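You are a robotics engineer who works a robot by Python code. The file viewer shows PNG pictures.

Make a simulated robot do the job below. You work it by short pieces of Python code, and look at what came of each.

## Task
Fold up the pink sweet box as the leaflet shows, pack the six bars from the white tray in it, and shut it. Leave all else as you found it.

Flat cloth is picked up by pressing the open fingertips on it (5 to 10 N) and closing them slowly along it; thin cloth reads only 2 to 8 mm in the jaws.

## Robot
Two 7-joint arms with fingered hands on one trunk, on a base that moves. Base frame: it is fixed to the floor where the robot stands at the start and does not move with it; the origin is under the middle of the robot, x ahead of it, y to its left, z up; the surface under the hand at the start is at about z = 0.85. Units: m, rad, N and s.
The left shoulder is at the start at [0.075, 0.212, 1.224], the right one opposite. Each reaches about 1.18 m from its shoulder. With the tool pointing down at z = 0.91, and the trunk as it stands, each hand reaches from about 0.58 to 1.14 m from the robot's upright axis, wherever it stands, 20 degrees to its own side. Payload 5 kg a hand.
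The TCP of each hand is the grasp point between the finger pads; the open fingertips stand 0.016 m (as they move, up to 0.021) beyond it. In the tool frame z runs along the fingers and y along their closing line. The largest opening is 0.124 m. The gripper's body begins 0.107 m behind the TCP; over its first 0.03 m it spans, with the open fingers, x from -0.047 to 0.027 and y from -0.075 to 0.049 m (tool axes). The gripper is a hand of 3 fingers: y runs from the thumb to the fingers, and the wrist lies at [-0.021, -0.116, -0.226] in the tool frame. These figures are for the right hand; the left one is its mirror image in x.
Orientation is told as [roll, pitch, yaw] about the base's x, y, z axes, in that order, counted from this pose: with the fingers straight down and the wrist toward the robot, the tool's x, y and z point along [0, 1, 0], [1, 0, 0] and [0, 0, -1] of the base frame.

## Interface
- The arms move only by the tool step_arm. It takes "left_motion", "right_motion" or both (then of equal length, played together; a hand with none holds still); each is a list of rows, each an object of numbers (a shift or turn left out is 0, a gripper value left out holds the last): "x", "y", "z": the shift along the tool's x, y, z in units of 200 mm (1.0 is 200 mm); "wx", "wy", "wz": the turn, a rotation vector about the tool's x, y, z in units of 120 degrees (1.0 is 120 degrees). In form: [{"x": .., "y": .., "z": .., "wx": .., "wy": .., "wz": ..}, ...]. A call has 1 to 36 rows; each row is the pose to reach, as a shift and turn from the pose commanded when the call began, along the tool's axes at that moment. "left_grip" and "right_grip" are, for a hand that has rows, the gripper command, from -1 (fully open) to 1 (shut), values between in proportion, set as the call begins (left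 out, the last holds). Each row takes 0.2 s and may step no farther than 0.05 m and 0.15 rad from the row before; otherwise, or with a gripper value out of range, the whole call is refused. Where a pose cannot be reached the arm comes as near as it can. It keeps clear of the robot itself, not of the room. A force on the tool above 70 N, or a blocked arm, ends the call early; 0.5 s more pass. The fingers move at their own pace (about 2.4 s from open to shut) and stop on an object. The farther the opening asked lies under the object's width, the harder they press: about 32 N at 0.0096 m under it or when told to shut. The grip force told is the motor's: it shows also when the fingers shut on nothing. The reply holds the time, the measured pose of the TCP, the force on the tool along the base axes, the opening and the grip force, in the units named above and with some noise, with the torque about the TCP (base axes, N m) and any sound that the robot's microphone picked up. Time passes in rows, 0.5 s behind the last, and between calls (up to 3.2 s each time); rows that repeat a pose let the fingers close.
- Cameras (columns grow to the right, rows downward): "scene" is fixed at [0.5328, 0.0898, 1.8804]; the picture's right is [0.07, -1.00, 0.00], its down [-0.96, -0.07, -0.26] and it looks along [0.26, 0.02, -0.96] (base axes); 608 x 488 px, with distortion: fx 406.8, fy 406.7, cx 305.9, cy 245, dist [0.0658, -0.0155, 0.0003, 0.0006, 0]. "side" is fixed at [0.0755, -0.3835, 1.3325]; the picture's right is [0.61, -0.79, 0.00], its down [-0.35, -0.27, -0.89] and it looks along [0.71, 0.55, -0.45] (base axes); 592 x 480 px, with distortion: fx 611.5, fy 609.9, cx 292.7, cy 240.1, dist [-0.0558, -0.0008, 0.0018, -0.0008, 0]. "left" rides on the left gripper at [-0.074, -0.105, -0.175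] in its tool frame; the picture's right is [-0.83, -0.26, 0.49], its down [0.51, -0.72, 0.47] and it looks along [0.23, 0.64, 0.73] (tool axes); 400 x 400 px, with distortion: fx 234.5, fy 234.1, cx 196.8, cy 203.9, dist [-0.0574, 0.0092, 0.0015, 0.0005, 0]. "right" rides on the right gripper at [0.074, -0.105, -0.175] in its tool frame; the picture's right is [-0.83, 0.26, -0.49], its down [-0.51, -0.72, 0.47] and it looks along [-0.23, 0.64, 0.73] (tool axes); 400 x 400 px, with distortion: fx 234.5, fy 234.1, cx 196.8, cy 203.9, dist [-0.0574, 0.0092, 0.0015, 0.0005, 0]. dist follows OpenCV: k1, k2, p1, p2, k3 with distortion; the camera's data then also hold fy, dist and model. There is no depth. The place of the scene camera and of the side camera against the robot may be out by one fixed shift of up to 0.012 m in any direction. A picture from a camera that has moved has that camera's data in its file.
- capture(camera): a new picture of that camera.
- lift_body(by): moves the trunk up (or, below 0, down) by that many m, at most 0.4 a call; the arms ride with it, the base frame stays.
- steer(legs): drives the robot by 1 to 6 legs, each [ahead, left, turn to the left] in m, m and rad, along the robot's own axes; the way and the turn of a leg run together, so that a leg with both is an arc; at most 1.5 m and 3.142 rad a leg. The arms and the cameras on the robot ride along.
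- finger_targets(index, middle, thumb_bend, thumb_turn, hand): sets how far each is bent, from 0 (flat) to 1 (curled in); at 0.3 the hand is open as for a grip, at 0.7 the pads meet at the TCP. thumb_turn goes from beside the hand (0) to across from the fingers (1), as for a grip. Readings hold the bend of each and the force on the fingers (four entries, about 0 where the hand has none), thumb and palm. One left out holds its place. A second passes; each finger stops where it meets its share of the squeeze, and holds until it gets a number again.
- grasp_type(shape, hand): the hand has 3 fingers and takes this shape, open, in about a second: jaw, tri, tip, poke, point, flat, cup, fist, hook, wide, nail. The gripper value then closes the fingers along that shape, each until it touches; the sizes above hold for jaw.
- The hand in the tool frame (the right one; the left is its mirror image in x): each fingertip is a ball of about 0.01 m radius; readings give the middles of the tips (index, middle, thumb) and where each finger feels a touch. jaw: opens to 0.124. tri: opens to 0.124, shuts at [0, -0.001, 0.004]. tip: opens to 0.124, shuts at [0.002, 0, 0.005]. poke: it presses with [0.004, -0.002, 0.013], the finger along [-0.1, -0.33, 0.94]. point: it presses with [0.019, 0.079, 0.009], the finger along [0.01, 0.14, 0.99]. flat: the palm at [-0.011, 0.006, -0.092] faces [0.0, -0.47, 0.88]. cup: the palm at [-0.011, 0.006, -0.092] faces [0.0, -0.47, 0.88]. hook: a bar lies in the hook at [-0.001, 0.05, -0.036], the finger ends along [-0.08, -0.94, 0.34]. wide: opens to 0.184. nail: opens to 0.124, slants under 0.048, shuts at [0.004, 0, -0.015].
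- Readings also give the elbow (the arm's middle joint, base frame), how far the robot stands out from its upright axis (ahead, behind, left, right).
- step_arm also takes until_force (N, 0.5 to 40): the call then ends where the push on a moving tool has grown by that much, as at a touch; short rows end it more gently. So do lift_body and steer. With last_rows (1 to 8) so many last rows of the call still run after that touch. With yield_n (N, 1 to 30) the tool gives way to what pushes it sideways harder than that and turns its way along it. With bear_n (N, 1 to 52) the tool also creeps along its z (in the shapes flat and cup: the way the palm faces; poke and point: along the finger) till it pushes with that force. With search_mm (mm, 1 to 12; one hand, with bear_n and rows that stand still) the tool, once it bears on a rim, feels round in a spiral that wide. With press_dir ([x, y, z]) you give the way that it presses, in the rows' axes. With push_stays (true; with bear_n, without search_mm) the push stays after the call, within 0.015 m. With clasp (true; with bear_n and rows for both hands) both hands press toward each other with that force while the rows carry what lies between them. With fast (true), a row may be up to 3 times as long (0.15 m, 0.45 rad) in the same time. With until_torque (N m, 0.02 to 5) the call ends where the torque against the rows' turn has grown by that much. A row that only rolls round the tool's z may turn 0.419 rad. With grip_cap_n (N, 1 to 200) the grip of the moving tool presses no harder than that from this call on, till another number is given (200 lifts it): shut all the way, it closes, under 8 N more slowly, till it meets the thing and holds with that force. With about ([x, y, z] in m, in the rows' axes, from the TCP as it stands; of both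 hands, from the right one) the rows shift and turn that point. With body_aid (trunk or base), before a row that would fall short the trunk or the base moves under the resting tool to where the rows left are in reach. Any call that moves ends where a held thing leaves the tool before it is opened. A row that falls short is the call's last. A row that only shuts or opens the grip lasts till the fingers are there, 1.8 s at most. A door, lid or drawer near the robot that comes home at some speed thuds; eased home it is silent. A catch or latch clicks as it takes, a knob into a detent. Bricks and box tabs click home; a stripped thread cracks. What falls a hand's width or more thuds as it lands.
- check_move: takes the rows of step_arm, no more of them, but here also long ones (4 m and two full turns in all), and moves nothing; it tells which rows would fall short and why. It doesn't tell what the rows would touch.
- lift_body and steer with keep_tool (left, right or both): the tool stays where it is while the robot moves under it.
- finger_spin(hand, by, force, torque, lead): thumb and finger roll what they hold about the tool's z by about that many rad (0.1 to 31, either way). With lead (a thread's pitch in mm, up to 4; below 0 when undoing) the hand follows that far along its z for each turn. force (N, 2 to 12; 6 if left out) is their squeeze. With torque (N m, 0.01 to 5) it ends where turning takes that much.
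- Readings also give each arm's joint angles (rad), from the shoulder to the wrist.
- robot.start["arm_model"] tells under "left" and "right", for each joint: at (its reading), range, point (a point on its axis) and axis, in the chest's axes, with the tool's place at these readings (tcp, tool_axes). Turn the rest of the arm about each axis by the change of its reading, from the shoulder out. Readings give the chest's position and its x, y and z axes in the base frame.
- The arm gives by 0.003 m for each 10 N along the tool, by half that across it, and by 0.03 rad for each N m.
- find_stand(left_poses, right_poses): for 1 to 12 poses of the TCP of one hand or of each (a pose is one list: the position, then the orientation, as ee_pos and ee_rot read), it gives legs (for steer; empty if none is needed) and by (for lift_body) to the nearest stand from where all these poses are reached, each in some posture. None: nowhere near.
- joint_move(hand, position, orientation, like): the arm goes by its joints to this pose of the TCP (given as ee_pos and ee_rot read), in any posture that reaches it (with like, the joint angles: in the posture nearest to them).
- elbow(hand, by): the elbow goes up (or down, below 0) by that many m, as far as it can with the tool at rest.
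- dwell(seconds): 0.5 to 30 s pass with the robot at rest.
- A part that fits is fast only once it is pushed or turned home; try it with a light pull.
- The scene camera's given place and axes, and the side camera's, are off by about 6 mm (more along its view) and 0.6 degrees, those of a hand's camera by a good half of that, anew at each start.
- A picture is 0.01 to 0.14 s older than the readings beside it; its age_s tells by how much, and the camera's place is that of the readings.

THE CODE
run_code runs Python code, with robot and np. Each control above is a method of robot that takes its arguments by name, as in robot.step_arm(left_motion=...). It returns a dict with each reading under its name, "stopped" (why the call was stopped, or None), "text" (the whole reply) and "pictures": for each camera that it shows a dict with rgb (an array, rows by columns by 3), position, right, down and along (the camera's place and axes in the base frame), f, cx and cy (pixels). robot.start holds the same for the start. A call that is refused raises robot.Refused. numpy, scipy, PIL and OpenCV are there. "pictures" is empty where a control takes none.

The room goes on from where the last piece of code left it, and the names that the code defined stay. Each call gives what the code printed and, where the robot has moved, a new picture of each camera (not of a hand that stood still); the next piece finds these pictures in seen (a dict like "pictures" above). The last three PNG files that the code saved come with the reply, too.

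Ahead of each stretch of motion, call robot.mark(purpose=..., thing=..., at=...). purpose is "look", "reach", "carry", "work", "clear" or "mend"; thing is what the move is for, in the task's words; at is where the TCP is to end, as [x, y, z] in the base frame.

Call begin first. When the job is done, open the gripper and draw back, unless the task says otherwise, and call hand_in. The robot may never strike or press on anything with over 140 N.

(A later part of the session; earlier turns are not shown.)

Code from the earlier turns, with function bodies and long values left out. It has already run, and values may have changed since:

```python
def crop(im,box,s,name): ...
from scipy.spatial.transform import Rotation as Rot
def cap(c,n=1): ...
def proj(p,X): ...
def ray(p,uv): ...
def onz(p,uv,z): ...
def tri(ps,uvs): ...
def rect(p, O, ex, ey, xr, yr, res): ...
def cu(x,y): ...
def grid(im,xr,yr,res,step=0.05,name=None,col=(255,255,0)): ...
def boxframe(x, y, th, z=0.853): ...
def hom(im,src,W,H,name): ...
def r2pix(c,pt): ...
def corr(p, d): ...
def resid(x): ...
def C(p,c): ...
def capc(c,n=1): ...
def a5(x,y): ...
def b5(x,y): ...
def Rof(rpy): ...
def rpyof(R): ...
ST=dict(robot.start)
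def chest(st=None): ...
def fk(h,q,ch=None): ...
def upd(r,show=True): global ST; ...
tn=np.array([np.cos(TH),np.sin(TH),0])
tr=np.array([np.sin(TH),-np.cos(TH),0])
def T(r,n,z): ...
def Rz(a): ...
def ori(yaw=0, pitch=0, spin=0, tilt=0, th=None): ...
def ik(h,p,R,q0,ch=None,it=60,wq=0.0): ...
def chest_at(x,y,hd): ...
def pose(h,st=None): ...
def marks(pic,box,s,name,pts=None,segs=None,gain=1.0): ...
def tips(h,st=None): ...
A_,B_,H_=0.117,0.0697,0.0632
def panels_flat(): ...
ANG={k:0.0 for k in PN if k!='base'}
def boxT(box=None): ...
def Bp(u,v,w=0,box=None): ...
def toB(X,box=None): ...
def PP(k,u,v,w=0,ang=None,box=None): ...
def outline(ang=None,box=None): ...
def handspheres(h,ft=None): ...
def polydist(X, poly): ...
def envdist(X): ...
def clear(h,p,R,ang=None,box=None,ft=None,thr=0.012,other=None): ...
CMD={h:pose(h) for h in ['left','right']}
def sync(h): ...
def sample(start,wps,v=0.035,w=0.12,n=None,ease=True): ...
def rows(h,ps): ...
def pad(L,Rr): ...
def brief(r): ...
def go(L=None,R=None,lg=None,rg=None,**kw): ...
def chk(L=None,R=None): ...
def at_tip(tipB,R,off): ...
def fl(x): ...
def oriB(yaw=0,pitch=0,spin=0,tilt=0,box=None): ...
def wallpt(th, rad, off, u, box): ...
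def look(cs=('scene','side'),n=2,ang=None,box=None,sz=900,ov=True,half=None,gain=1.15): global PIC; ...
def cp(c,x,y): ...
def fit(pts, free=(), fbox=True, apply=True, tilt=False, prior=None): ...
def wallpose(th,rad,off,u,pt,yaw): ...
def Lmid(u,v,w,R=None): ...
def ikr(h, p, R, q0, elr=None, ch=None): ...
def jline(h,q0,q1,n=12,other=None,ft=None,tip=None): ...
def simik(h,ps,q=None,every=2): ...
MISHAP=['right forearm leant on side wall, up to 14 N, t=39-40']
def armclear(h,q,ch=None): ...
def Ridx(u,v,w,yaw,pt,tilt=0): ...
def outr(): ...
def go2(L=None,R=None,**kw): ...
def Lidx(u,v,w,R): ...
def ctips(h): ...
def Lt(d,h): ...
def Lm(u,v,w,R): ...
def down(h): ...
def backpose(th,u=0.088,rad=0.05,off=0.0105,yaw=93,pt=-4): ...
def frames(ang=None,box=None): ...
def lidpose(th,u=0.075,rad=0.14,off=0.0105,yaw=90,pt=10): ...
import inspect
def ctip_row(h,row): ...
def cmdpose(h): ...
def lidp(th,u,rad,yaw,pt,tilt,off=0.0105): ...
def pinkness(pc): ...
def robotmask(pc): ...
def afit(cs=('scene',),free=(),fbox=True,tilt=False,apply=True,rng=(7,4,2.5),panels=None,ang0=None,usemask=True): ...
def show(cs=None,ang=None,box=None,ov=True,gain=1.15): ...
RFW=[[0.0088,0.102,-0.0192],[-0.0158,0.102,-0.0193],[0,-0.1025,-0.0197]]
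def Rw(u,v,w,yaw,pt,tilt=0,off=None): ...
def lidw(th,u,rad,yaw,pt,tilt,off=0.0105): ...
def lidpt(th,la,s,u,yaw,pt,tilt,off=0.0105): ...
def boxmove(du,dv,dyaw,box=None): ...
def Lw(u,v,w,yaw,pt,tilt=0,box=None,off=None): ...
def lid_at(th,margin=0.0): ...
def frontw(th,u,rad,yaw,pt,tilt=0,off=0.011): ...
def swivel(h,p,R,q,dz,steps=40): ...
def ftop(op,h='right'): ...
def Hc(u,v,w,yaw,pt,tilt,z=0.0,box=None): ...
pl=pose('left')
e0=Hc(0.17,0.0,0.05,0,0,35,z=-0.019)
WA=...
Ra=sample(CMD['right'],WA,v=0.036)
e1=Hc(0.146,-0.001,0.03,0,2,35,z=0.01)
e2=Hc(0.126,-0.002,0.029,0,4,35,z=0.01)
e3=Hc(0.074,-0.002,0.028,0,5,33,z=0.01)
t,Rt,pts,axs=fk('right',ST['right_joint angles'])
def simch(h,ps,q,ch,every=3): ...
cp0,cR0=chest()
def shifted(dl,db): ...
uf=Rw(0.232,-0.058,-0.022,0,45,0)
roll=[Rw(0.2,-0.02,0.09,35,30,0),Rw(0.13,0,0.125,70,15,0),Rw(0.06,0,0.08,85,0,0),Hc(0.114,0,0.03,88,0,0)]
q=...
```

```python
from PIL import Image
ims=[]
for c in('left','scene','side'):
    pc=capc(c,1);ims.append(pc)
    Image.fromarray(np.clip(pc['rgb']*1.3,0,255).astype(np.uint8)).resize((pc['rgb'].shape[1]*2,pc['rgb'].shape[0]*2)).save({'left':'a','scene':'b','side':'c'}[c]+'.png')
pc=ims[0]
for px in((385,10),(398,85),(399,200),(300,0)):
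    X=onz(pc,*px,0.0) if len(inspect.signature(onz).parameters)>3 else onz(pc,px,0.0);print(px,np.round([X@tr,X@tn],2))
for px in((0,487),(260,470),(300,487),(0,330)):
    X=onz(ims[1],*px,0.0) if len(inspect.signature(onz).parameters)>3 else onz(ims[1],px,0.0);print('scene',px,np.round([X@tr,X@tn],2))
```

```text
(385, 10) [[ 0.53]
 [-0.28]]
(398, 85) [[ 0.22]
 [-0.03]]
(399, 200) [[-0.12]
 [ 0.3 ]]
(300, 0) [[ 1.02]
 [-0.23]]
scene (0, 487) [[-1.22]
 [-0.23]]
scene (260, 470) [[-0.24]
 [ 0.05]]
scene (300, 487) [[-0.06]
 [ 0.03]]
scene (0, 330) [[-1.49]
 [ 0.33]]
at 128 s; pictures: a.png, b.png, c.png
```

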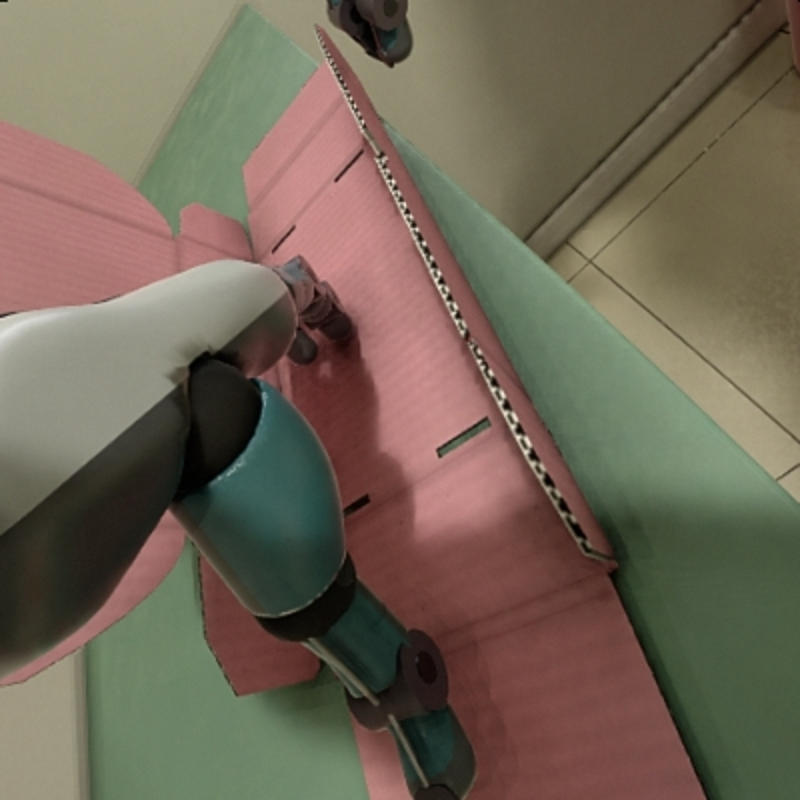

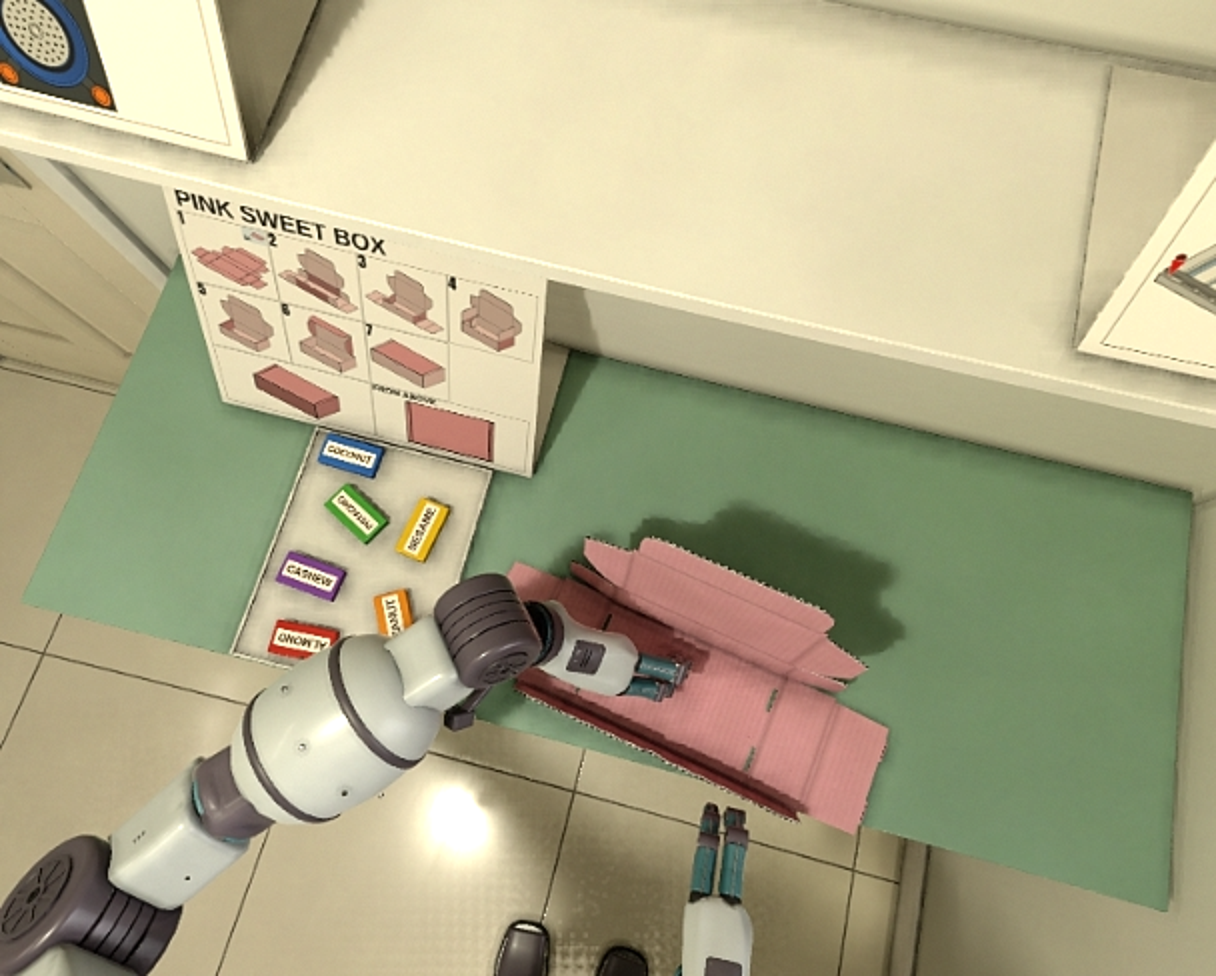

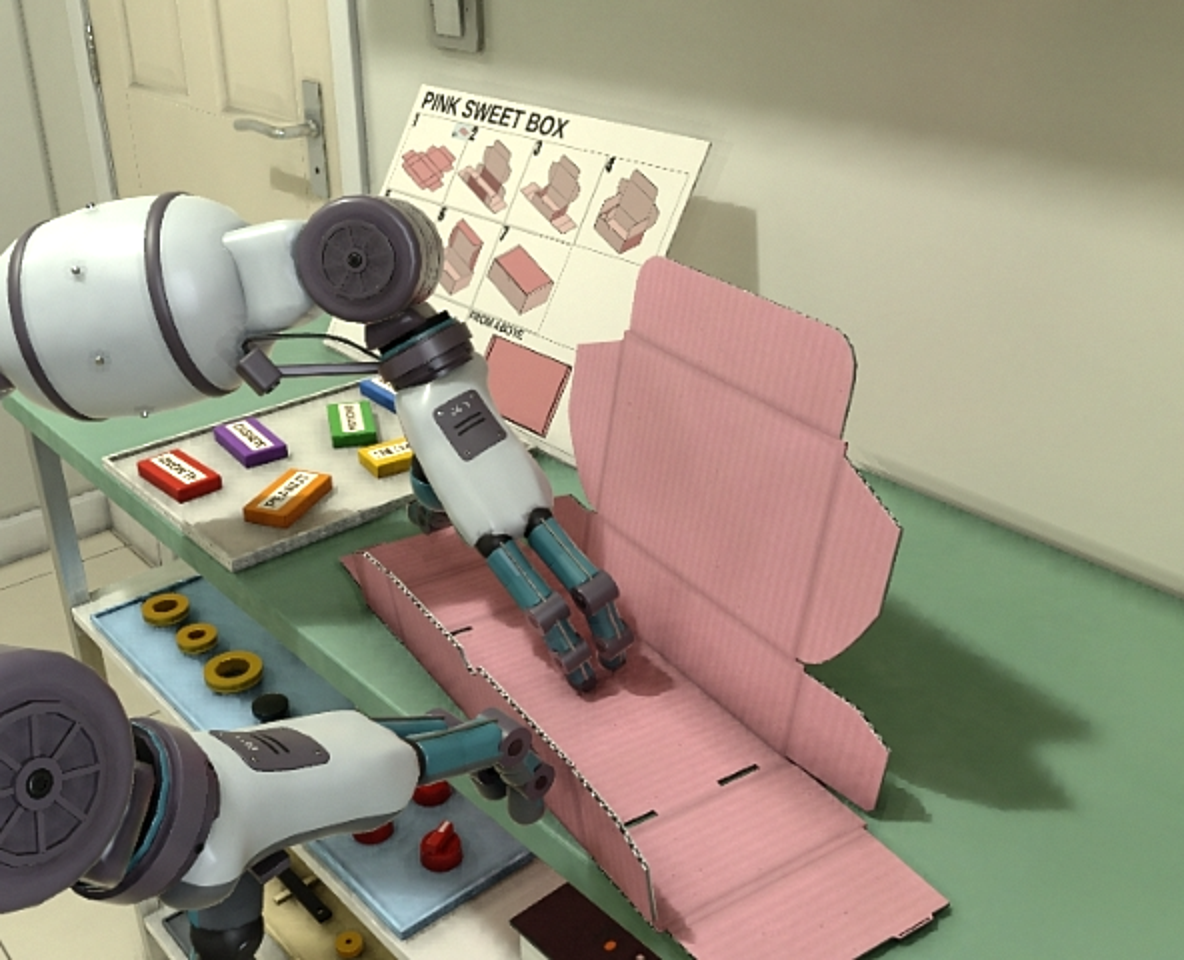

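```python
robot.mark(purpose='reach',thing='right ears of the pink box',at=fl(e0[0]))
r=upd(robot.steer(legs=[[-0.08,0.12,0.0]],keep_tool='both'),False);brief(r)
print(ST['robot x, y, heading'],ST['chest position'],ST['left_joint angles'],ST['right_joint angles'],[k for k in r if 'press' in k])
p,R,S,_=cmdpose('right');print('right cmd diff',np.round((p-CMD['right'][0])*1000,1),np.round(Rot.from_matrix(R@CMD['right'][1].T).as_rotvec(),3))
look(['scene','side']);afit(('scene','side'),free=('back',),fbox=True,rng=(4,2),panels=['sideR','innerR','innerL','tuck','dustR','dustL','earBR'],usemask=False);show(['scene'])
```

```text
t 131.6 stopped: None
  * left_touch: [[-0.0135, 0.1094, -0.0122], -, -]
  left tipsB [[-13, 1, 10], [-14, 25, 15], [-214, -8, 40]] F [3.8, -2.1, 30.3] ff [30.7, 0.0, 0.1, 0.0, 0.0, 0.0] op 0.184 err [ 0.7 -3.8  1.3] elbow rnz -0.59 0.24 1.02
  right tipsB [[82, -111, 40], [105, -105, 40], [131, -307, 12]] F [0.2, 0.1, 0.4] ff [0.0, 0.1, 0.1, 0.0, 0.0, 0.0] op 0.1832 err [ 3.1 -2.5 -2.3] elbow rnz 0.15 -0.20 0.93
[-0.0676, 0.2581, -0.161] [-0.0631, 0.2587, 1.361] [0.932, 0.332, -0.843, 1.524, 1.0, -1.292, -0.979] [-0.122, 0.393, -0.094, 2.391, 0.106, -1.223, 0.339] ['left_still pressing with']
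right cmd diff [ 3.5 -1.7 -0. ] [ 0.001 -0.001 -0.   ]
scene crop (212, 247, 465, 438) scale 3.6
side crop (147, 105, 496, 480) scale 2.4
box r -0.0935 n 0.5635 yaw -10.1 [0.8523] {'back': 80.6} n 197 med res 0.56 {}
at 132 s; pictures: scene, side, b.png, a.png
```

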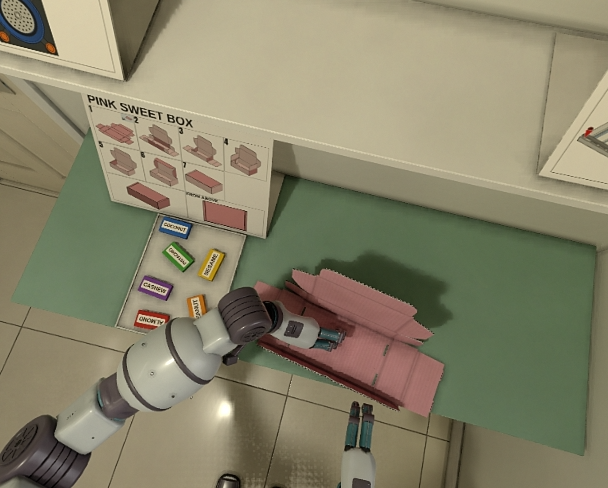

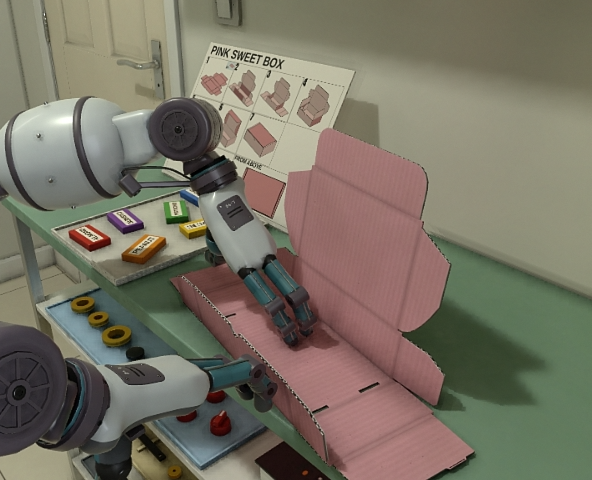

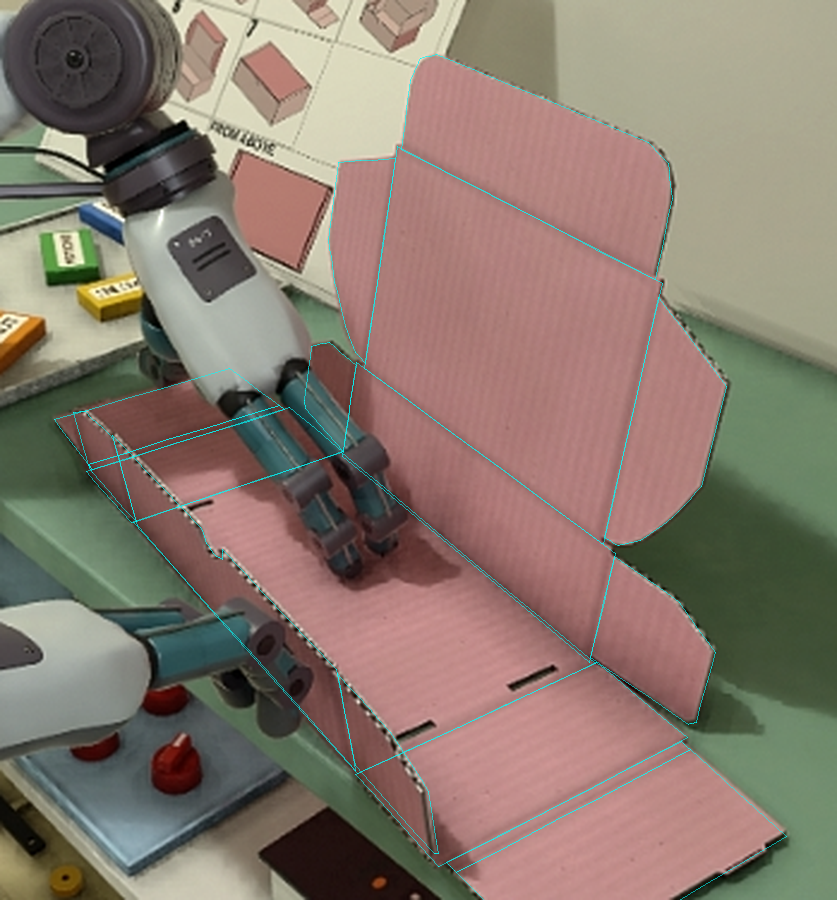

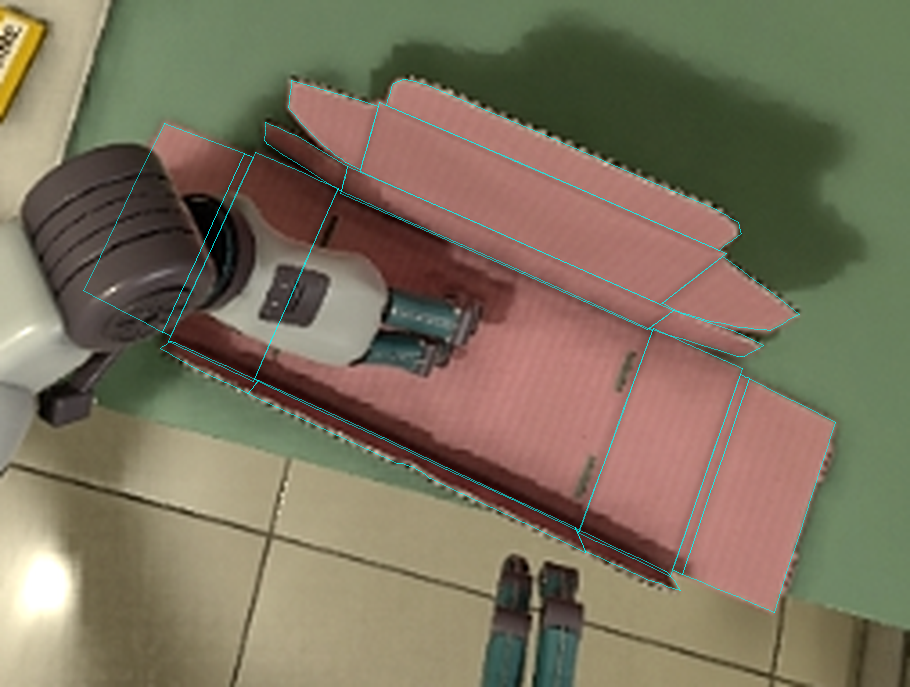

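```python
def resync(h):
    p,R,S,_=cmdpose(h)
    d=np.linalg.norm(p-CMD[h][0]);a=Rot.from_matrix(R@CMD[h][1].T).magnitude()
    if d>0.0012 or a>0.006: CMD[h]=(p,R)
resync('right');pl=pose('left')
e0=Hc(0.17,0.0,0.05,0,0,35,z=-0.019)
WA=[Rw(0.13,-0.103,0.082,9,6,10),Rw(0.18,-0.02,0.088,3,2,25),Rw(0.19,0.08,0.082,0,0,34),(e0[0]-e0[1][:,2]*0.012,e0[1]),e0]
Ra=sample(CMD['right'],WA,v=0.034)
print([clear('right',*a,ft=RFW,thr=0.008,other=pl) for a in Ra])
q=simik('right',Ra,every=4)
r=go2(None,Ra);print(outr(),ST['right_joint angles'])
look(['scene','side','right'])
```

```text
[{}, {}, {}, {}, {}, {}, {}, {}, {}, {}, {'index-earBR': 6.9, 'middle-earBR': 6.6}]
0 [-0.13  0.41 -0.04  2.42  0.19 -1.25  0.35] 0.0 el 0.16 -0.20 0.93 {}
4 [-0.    0.49  0.22  2.23  0.72 -1.26  0.42] 0.0 el 0.20 -0.14 0.94 {}
8 [ 0.25  0.47  0.18  1.91  0.87 -1.21  0.4 ] 0.0 el 0.19 -0.04 0.93 {}
10 [ 0.27  0.44  0.14  1.87  0.84 -1.17  0.39] 0.0001 el 0.17 -0.03 0.93 {}
t 134.3 stopped: None
  * left_touch: [[-0.0142, 0.1104, -0.0122], -, -]
  * right joints allow a turn about the tool's z of: [1.396, -3.316]
  left tipsB [[-13, 2, 10], [-14, 26, 15], [-215, -7, 39]] F [4.9, 0.5, 31.5] ff [31.8, 0.0, 0.0, 0.0, 0.0, 0.0] op 0.184 err [ 1.  -3.3  0.8] elbow rnz -0.59 0.24 1.02
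  right tipsB [[163, 101, 53], [182, 102, 40], [170, -103, 48]] F [-0.1, 0.4, -0.6] ff [0.0, 0.1, 0.1, 0.0, 0.1, 0.1] op 0.1832 err [ 0.2 -0.3 -1.3] elbow rnz 0.17 -0.03 0.93
0.282 [0.262, 0.436, 0.134, 1.862, 0.838, -1.161, 0.384]
scene crop (212, 246, 465, 438) scale 3.6
side crop (146, 105, 496, 480) scale 2.4
right crop (0, 0, 400, 400) scale 2.2
at 134 s; pictures: scene, right, side, a.png, b.png, c.png
```

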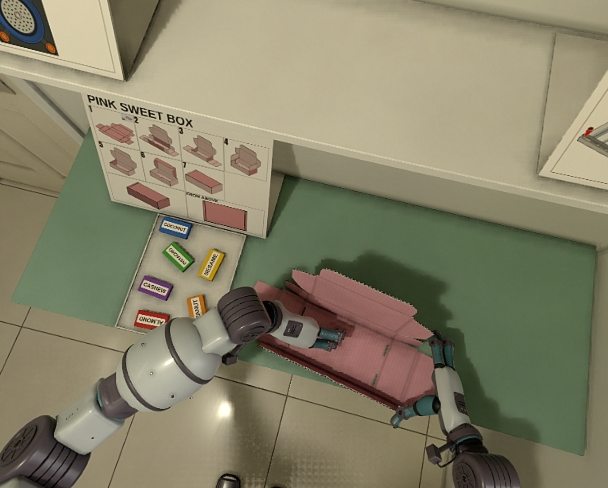

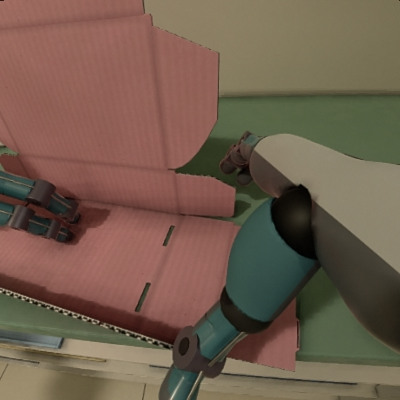

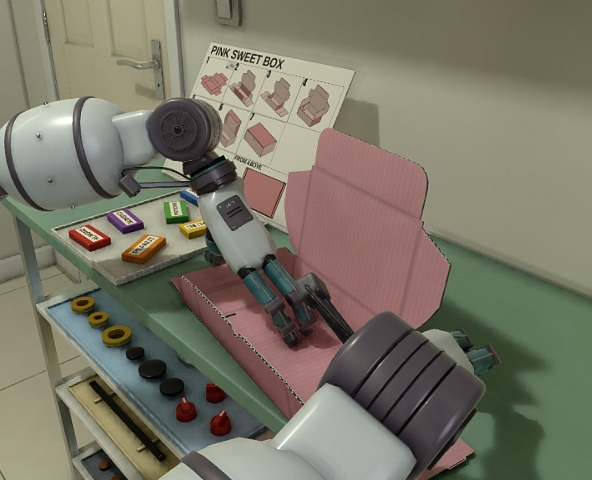

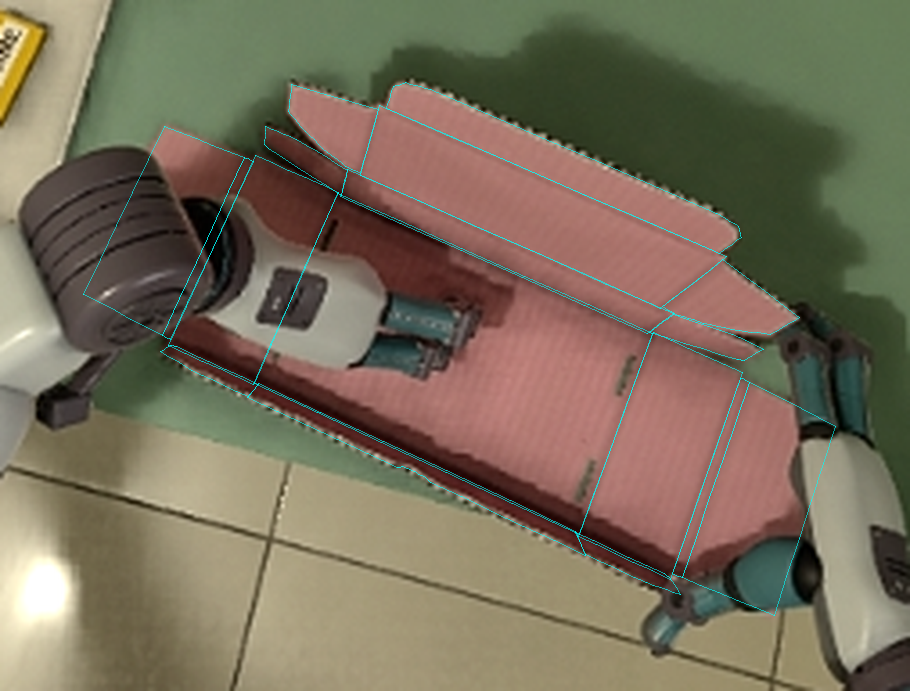

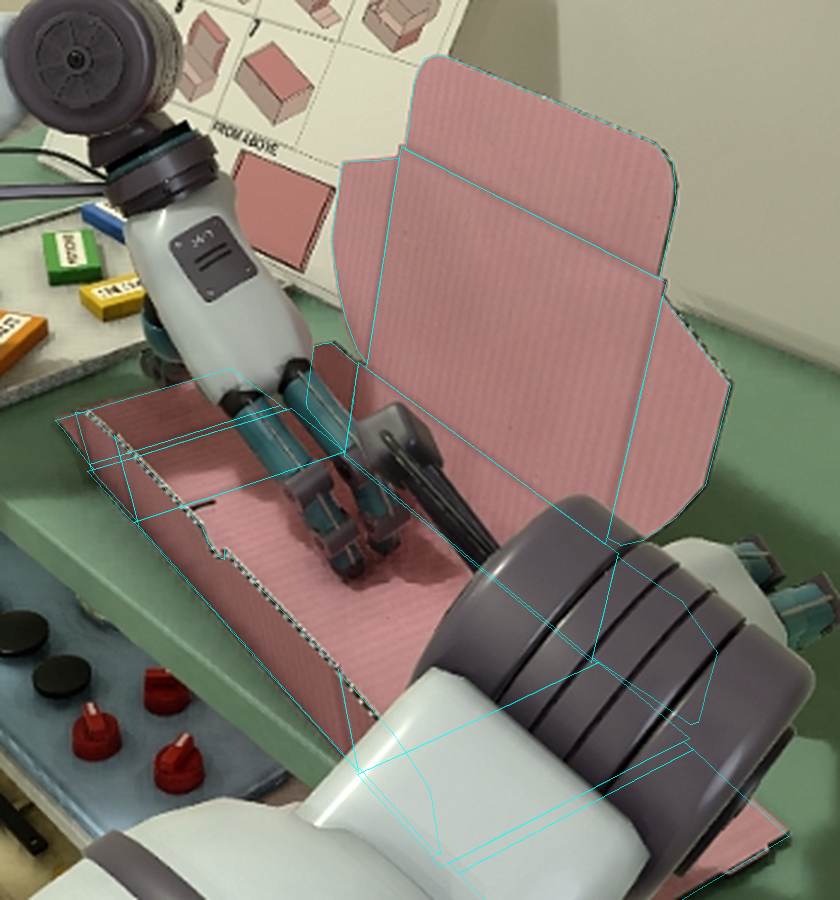

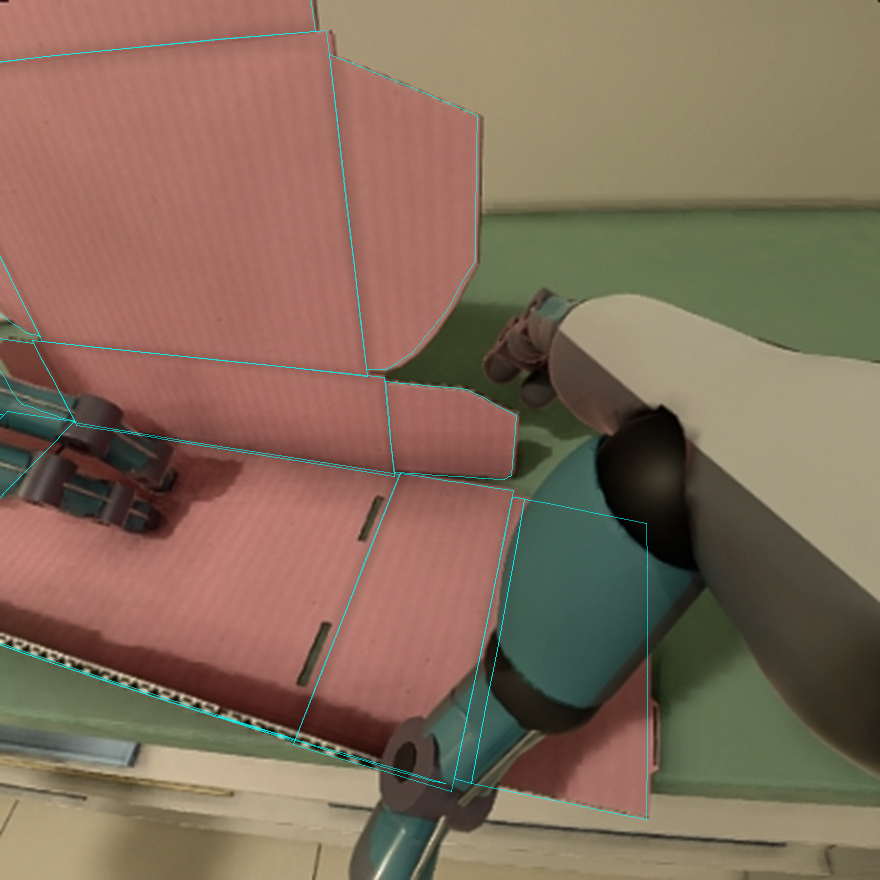

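```python
e1=Hc(0.143,-0.001,0.03,0,2,35,z=0.01);e2=Hc(0.122,-0.002,0.03,0,4,35,z=0.01);e3=Hc(0.074,-0.002,0.028,0,5,33,z=0.01)
pre=(e0[0]+(Bp(-0.004,0,-0.001)-Bp(0,0,0)),e0[1])
Rp=sample(CMD['right'],[pre],n=4,ease=False)+sample(pre,[e1],n=7,ease=False)+sample(e1,[e2],n=4,ease=False)
robot.mark(purpose='work',thing='fold in the two right ears of the pink box',at=fl(e3[0]))
r=go2(None,Rp,rg=0.435)
print(ST['right_fingertips'],ST['right_gripper_force'])
ANG.update(earFR=92,earBR=100)
look(['scene','right'])
```

```text
t 137.8 stopped: None
  * left_touch: [[-0.013, 0.1095, -0.0119], -, -]
  * right_touch: [[0.0213, 0.0746, -0.0517], [-0.0127, 0.0639, 0.0041], [-0.0036, -0.0746, -0.0204]]
  * right joints allow a turn about the tool's z of: [1.396, -3.491]
  left tipsB [[-13, 3, 9], [-14, 27, 14], [-215, -7, 38]] F [6.5, -0.1, 31.7] ff [31.7, 0.0, 0.0, 0.1, 0.0, 0.0] op 0.1836 err [ 1.3 -3.9  0. ] elbow rnz -0.59 0.24 1.02
  right tipsB [[127, 75, 53], [143, 68, 33], [134, -103, 53]] F [-3.3, -8.0, 15.3] ff [1.3, 1.1, 0.0, 0.0, 16.2, 0.0] op 0.1579 err [-2.4 -1.9  5.2] elbow rnz 0.16 -0.03 0.92
[[0.0086, 0.079, -0.0025], [-0.0156, 0.0724, 0.0045], [0.0015, -0.0981, -0.0139]] 7.0
scene crop (212, 246, 465, 438) scale 3.6
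right crop (0, 0, 400, 400) scale 2.2
at 138 s; pictures: scene, right, side, a.png, b.png
```

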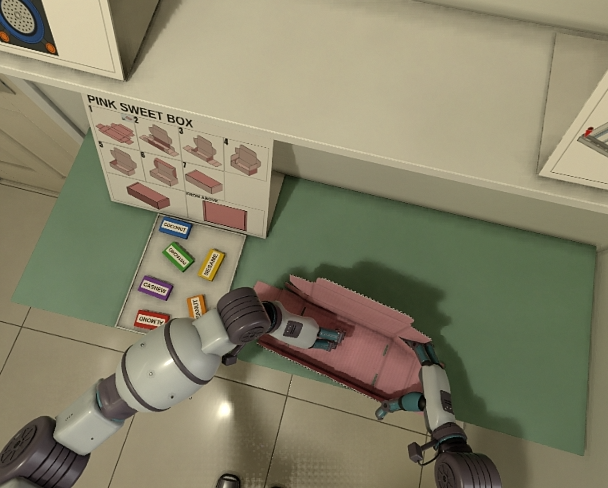

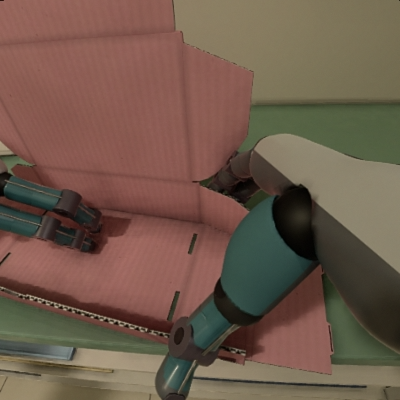

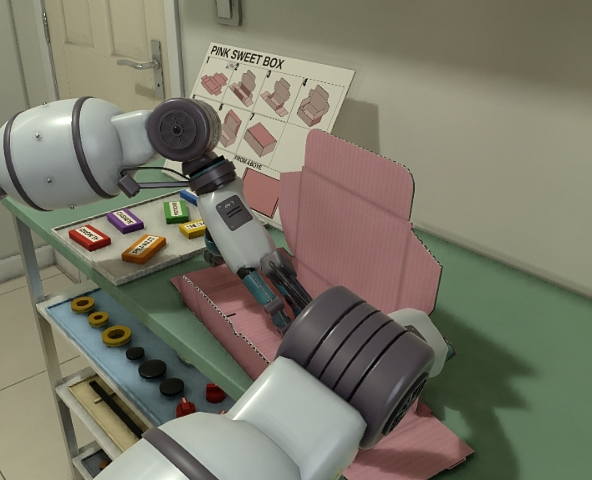

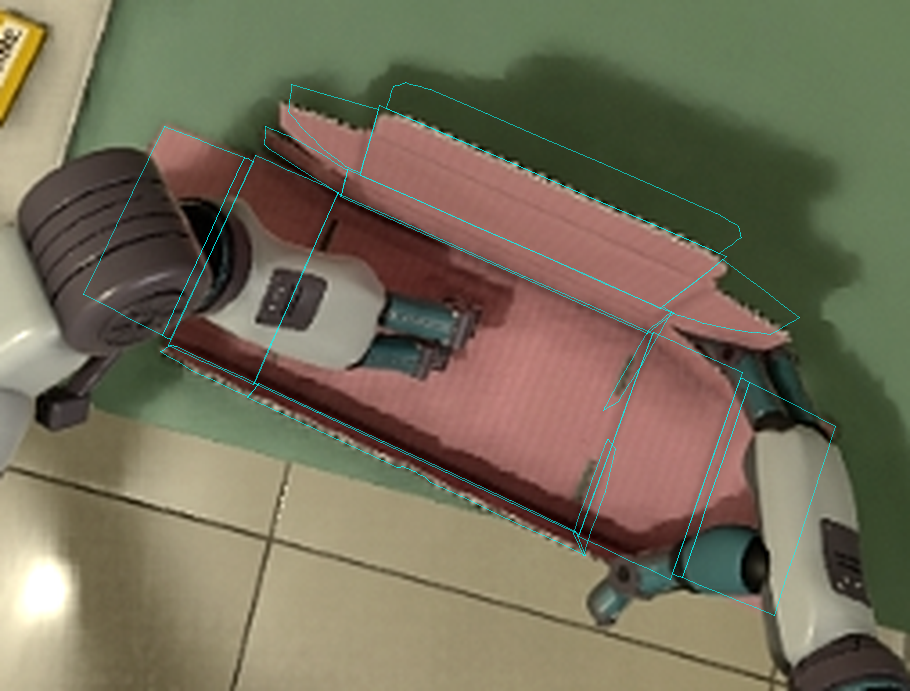

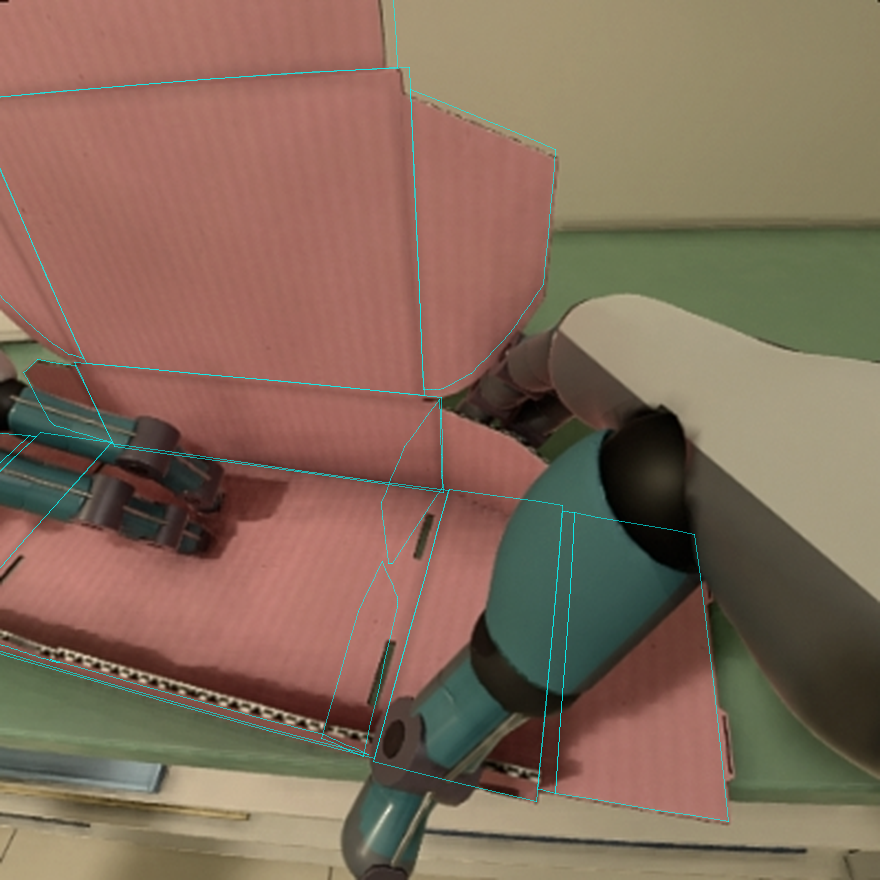

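```python
MISHAP.append('right thumb rode on the top edge of the front right ear (16 N) on the first try')
WA=[Hc(0.14,-0.005,0.048,0,3,35),Hc(0.161,-0.005,0.044,0,2,35)]
Rp=sample(CMD['right'],WA,v=0.012,ease=False);Rp+=sample(Rp[-1],[Hc(0.158,-0.003,0.042,0,2,35)],n=6,ease=False)
robot.mark(purpose='mend',thing='free the thumb from the edge of the front right ear',at=fl(Rp[-1][0]))
r=go2(None,Rp)
print(ST['right_fingertips'],ST['right_gripper_force'])
ANG.update(earFR=45,earBR=50)
look(['scene','right'])
```

```text
t 139.3 stopped: stopped in row 6 (right hand): the held thing left the tool; the commanded pose is now the measured one
  * left_touch: [[-0.0138, 0.1102, -0.0122], -, -]
  * right_touch: [-, [-0.0144, 0.0622, 0.0057], [0.0006, -0.0735, -0.0097]]
  * right joints allow a turn about the tool's z of: [2.443, -3.491]
  * stopped in row 6 (right hand): the held thing left the tool; the commanded pose is now the measured one
  left tipsB [[-12, 2, 10], [-14, 27, 15], [-214, -7, 40]] F [4.9, 1.8, 31.2] ff [31.0, 0.1, 0.0, 0.0, 0.1, 0.0] op 0.1842 err [ 1.2 -4.2  1.2] elbow rnz -0.58 0.24 1.02
  right tipsB [[153, 71, 54], [170, 65, 36], [161, -96, 50]] F [0.1, 0.2, 0.7] ff [0.0, 0.3, 0.1, 0.1, 0.5, 0.1] op 0.1535 err [0. 0. 0.] elbow rnz 0.17 -0.03 0.92
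t 140.6 stopped: None
  * left_touch: [[-0.014, 0.1101, -0.0131], -, -]
  * right_touch: [-, [-0.0137, 0.0624, 0.0056], [0.002, -0.0744, -0.0125]]
  * right joints allow a turn about the tool's z of: [2.443, -3.491]
  left tipsB [[-12, 2, 10], [-14, 26, 15], [-214, -7, 39]] F [4.4, 1.7, 31.4] ff [31.4, 0.1, 0.0, 0.1, 0.1, 0.1] op 0.1842 err [ 1.1 -4.3  1.1] elbow rnz -0.58 0.24 1.02
  right tipsB [[154, 76, 51], [171, 67, 32], [163, -96, 48]] F [-0.9, -1.5, 1.2] ff [0.0, 0.3, 0.0, 0.1, 1.8, 0.0] op 0.1535 err [-0.4 -0.2  0.4] elbow rnz 0.17 -0.04 0.93
[[0.0085, 0.0798, -0.0017], [-0.0161, 0.0707, 0.004], [-0.0008, -0.0927, -0.0107]] 5.3
scene crop (212, 246, 465, 438) scale 3.6
right crop (0, 0, 400, 400) scale 2.2
at 141 s; pictures: scene, right, side, a.png, b.png
```

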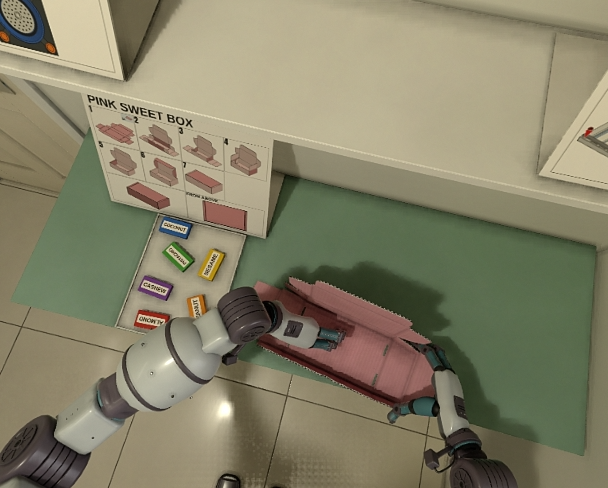

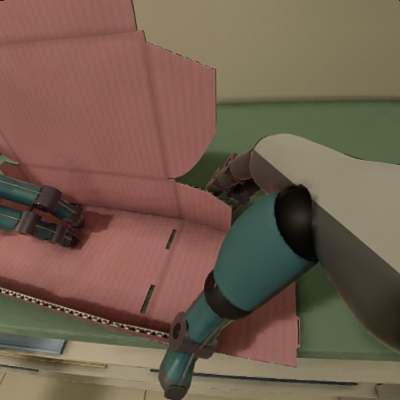

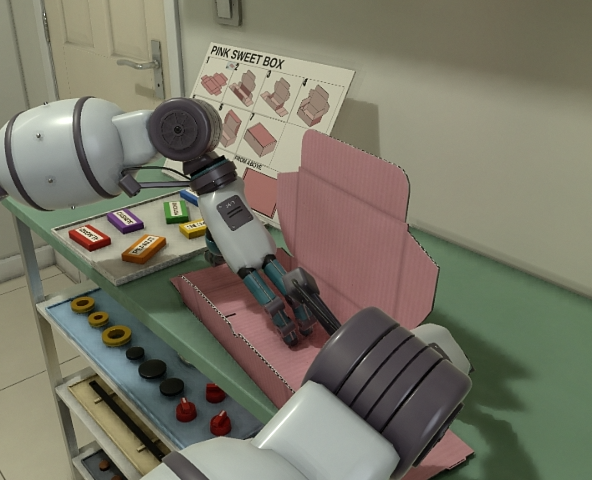

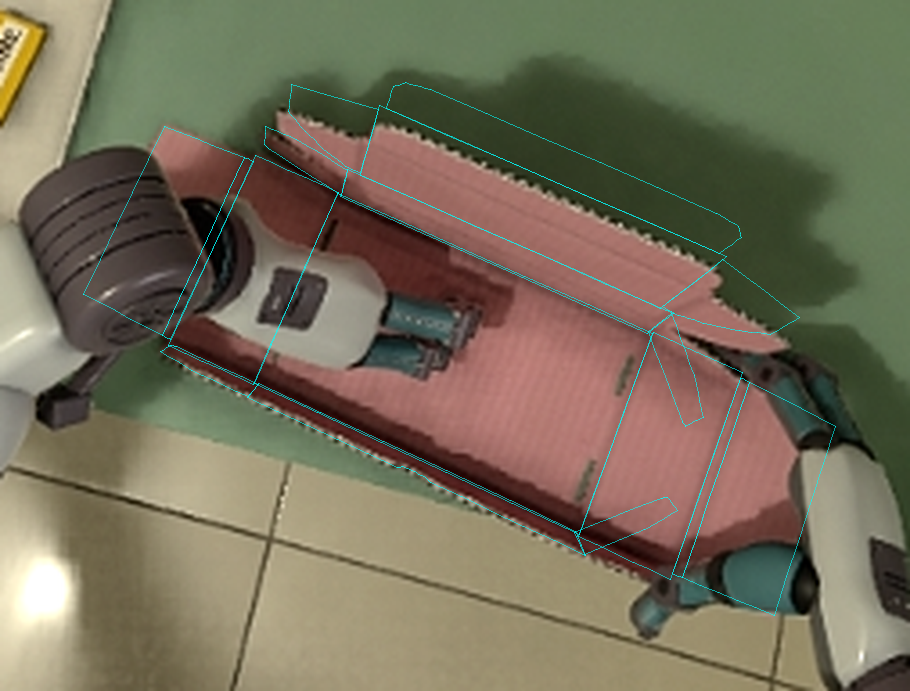

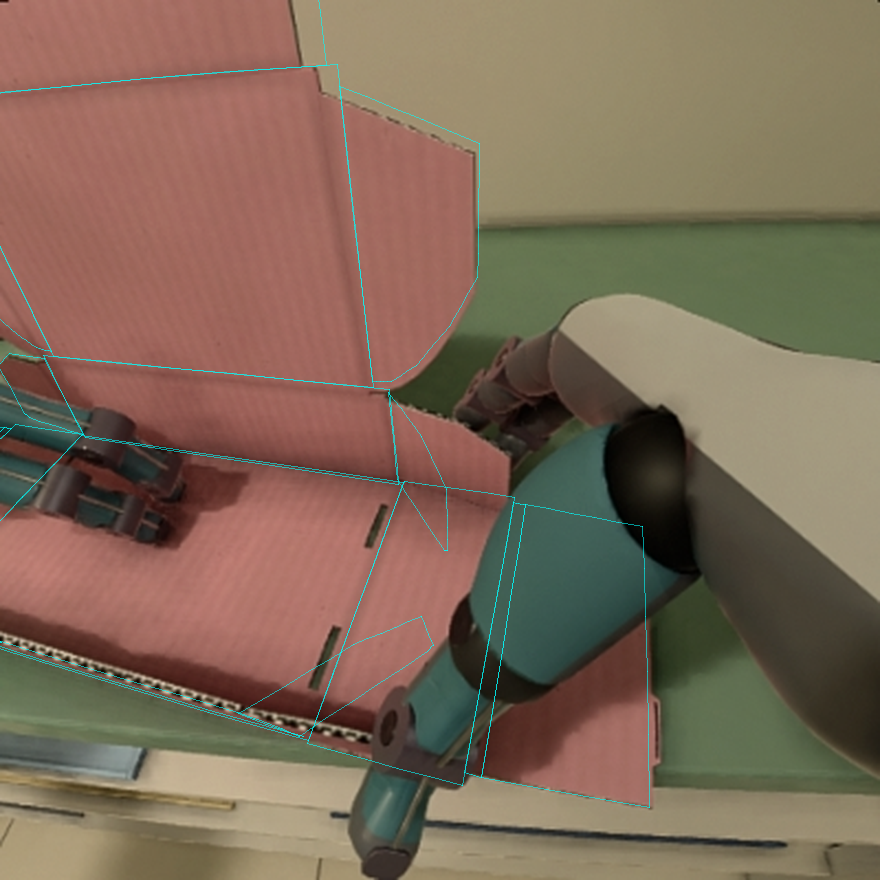

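```python
resync('right');ANG.update(earFR=0,earBR=3);pl=pose('left')
def earw(side,ph,rho,w,yaw,pt,tilt,dv=0.0,off=0.011,tip=None,hand='right',box=None,wall=81):
    # side=+1 back ear, -1 front ear ; right-hand end if hand=='right'
    a=np.radians(ph);su=1 if hand=='right' else -1
    u=0.114+rho*np.cos(a)+off*np.sin(a);v=B_+w/np.tan(np.radians(wall))-rho*np.sin(a)+off*np.cos(a)+dv
    if hand=='right': return Rw(u,side*v,w,yaw,pt,tilt,off=tip)
    return Lw(-u,side*v,w,yaw,pt,tilt,box=box,off=tip)
spec=[(5,0.046,0.036,0,-2,34,-0.002),(30,0.046,0.034,0,-4,32,-0.005),(60,0.046,0.031,2,-6,28,-0.004),(90,0.046,0.029,4,-7,22,0),(120,0.046,0.027,0,-6,15,0.002),(145,0.047,0.026,-6,-4,9,0.004),(166,0.048,0.026,-10,-2,5,0.006)]
WE=[earw(1,*s) for s in spec]
for s,a in zip(spec,WE): print(s[0],np.round(toB(a[0]+np.array(RFW)@a[1].T),3).tolist(),clear('right',*a,ft=RFW,ang={'earBR':s[0]},thr=0.009,other=pl))
Rp=sample(CMD['right'],WE,v=0.013);print(len(Rp));q=simik('right',Rp,every=4)
```

```text
5 [[0.161, 0.08, 0.036], [0.181, 0.08, 0.022], [0.172, -0.124, 0.037]] {'index-earBR': -6.4, 'middle-earBR': 1.7}
30 [[0.159, 0.057, 0.034], [0.18, 0.057, 0.021], [0.175, -0.147, 0.042]] {'index-earBR': -4.9, 'middle-earBR': 7.9}
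60 [[0.147, 0.036, 0.031], [0.168, 0.037, 0.02], [0.172, -0.166, 0.046]] {'index-earBR': -1.9}
90 [[0.125, 0.028, 0.029], [0.148, 0.03, 0.02], [0.157, -0.173, 0.049]] {'index-earBR': -0.0}
120 [[0.101, 0.031, 0.027], [0.124, 0.031, 0.021], [0.115, -0.173, 0.046]] {'index-earBR': -1.1}
145 [[0.082, 0.042, 0.026], [0.106, 0.039, 0.022], [0.071, -0.162, 0.039]] {'index-earBR': -3.3}
166 [[0.07, 0.058, 0.026], [0.094, 0.053, 0.024], [0.044, -0.145, 0.033]] {'index-back': 5.4, 'index-earBR': -5.7, 'middle-earBR': 3.9}
16
0 [ 0.24  0.43  0.14  1.89  0.82 -1.16  0.39] 0.0001 el 0.17 -0.04 0.93 {}
4 [ 0.19  0.46  0.13  1.94  0.83 -1.23  0.4 ] 0.0001 el 0.18 -0.06 0.93 {}
8 [ 0.23  0.49 -0.02  2.04  0.62 -1.38  0.49] 0.0 el 0.19 -0.04 0.94 {}
12 [ 0.31  0.39 -0.2   2.07  0.22 -1.5   0.67] 0.0 el 0.14 -0.01 0.92 {}
15 [ 0.37  0.35 -0.28  2.03  0.06 -1.54  0.73] 0.0001 el 0.12 0.02 0.91 {}
at 141 s; pictures: scene, side
```

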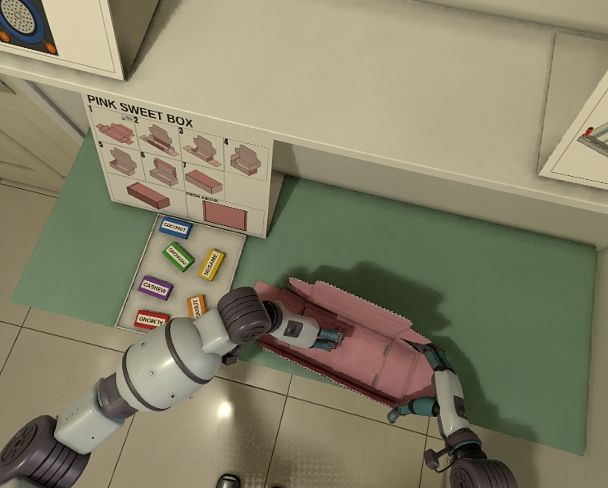

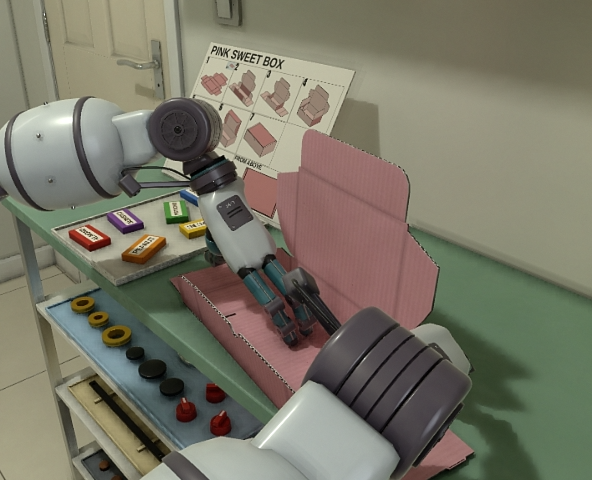

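```python
spec=[(8,0.046,0.04,0,-3,34,-0.002),(30,0.046,0.035,0,-5,32,-0.005),(60,0.046,0.031,2,-7,28,-0.004),(90,0.046,0.029,4,-8,22,0),(120,0.046,0.027,0,-8,15,0.002),(145,0.047,0.026,-6,-7,9,0.004),(164,0.048,0.026,-10,-6,5,0.005)]
WE=[earw(1,*s) for s in spec]
Rp=sample(CMD['right'],WE,v=0.014)
robot.mark(purpose='work',thing='fold in the back right ear of the pink box',at=fl(Rp[-1][0]))
r=go2(None,Rp,rg=-1)
print(ST['right_fingertips'])
ANG.update(earBR=155,back=72)
look(['scene','side','right']);afit(('scene',),free=('back',),fbox=False,rng=(10,4,2),panels=['tuck','dustR','dustL']);show()
```

```text
t 143.9 stopped: None
  * left_touch: [[-0.0141, 0.1098, -0.0115], -, -]
  * right_touch: [[0.0139, 0.109, -0.0106], -, -]
  * right joints allow a turn about the tool's z of: [1.396, -4.189]
  left tipsB [[-12, 1, 10], [-14, 26, 15], [-214, -7, 39]] F [4.9, 1.1, 31.0] ff [31.4, 0.0, 0.0, 0.0, 0.0, 0.0] op 0.1842 err [ 1.1 -4.   1. ] elbow rnz -0.58 0.24 1.02
  right tipsB [[71, 53, 27], [96, 50, 24], [47, -148, 47]] F [-0.8, 0.4, 0.0] ff [0.5, 0.0, 0.0, 0.0, 0.0, 0.0] op 0.1838 err [-0.8 -0.2  0.9] elbow rnz 0.13 0.04 0.92
[[0.0087, 0.1007, -0.0182], [-0.0162, 0.1025, -0.0176], [0.0002, -0.1024, -0.0194]]
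scene crop (212, 230, 465, 438) scale 3.6
side crop (146, 107, 496, 480) scale 2.4
right crop (0, 0, 400, 400) scale 2.2
box r -0.0935 n 0.5635 yaw -10.1 [0.8523] {'back': 72.3} n 46 med res 0.52 {}
at 144 s; pictures: scene, right, side, a.png, b.png, c.png
```

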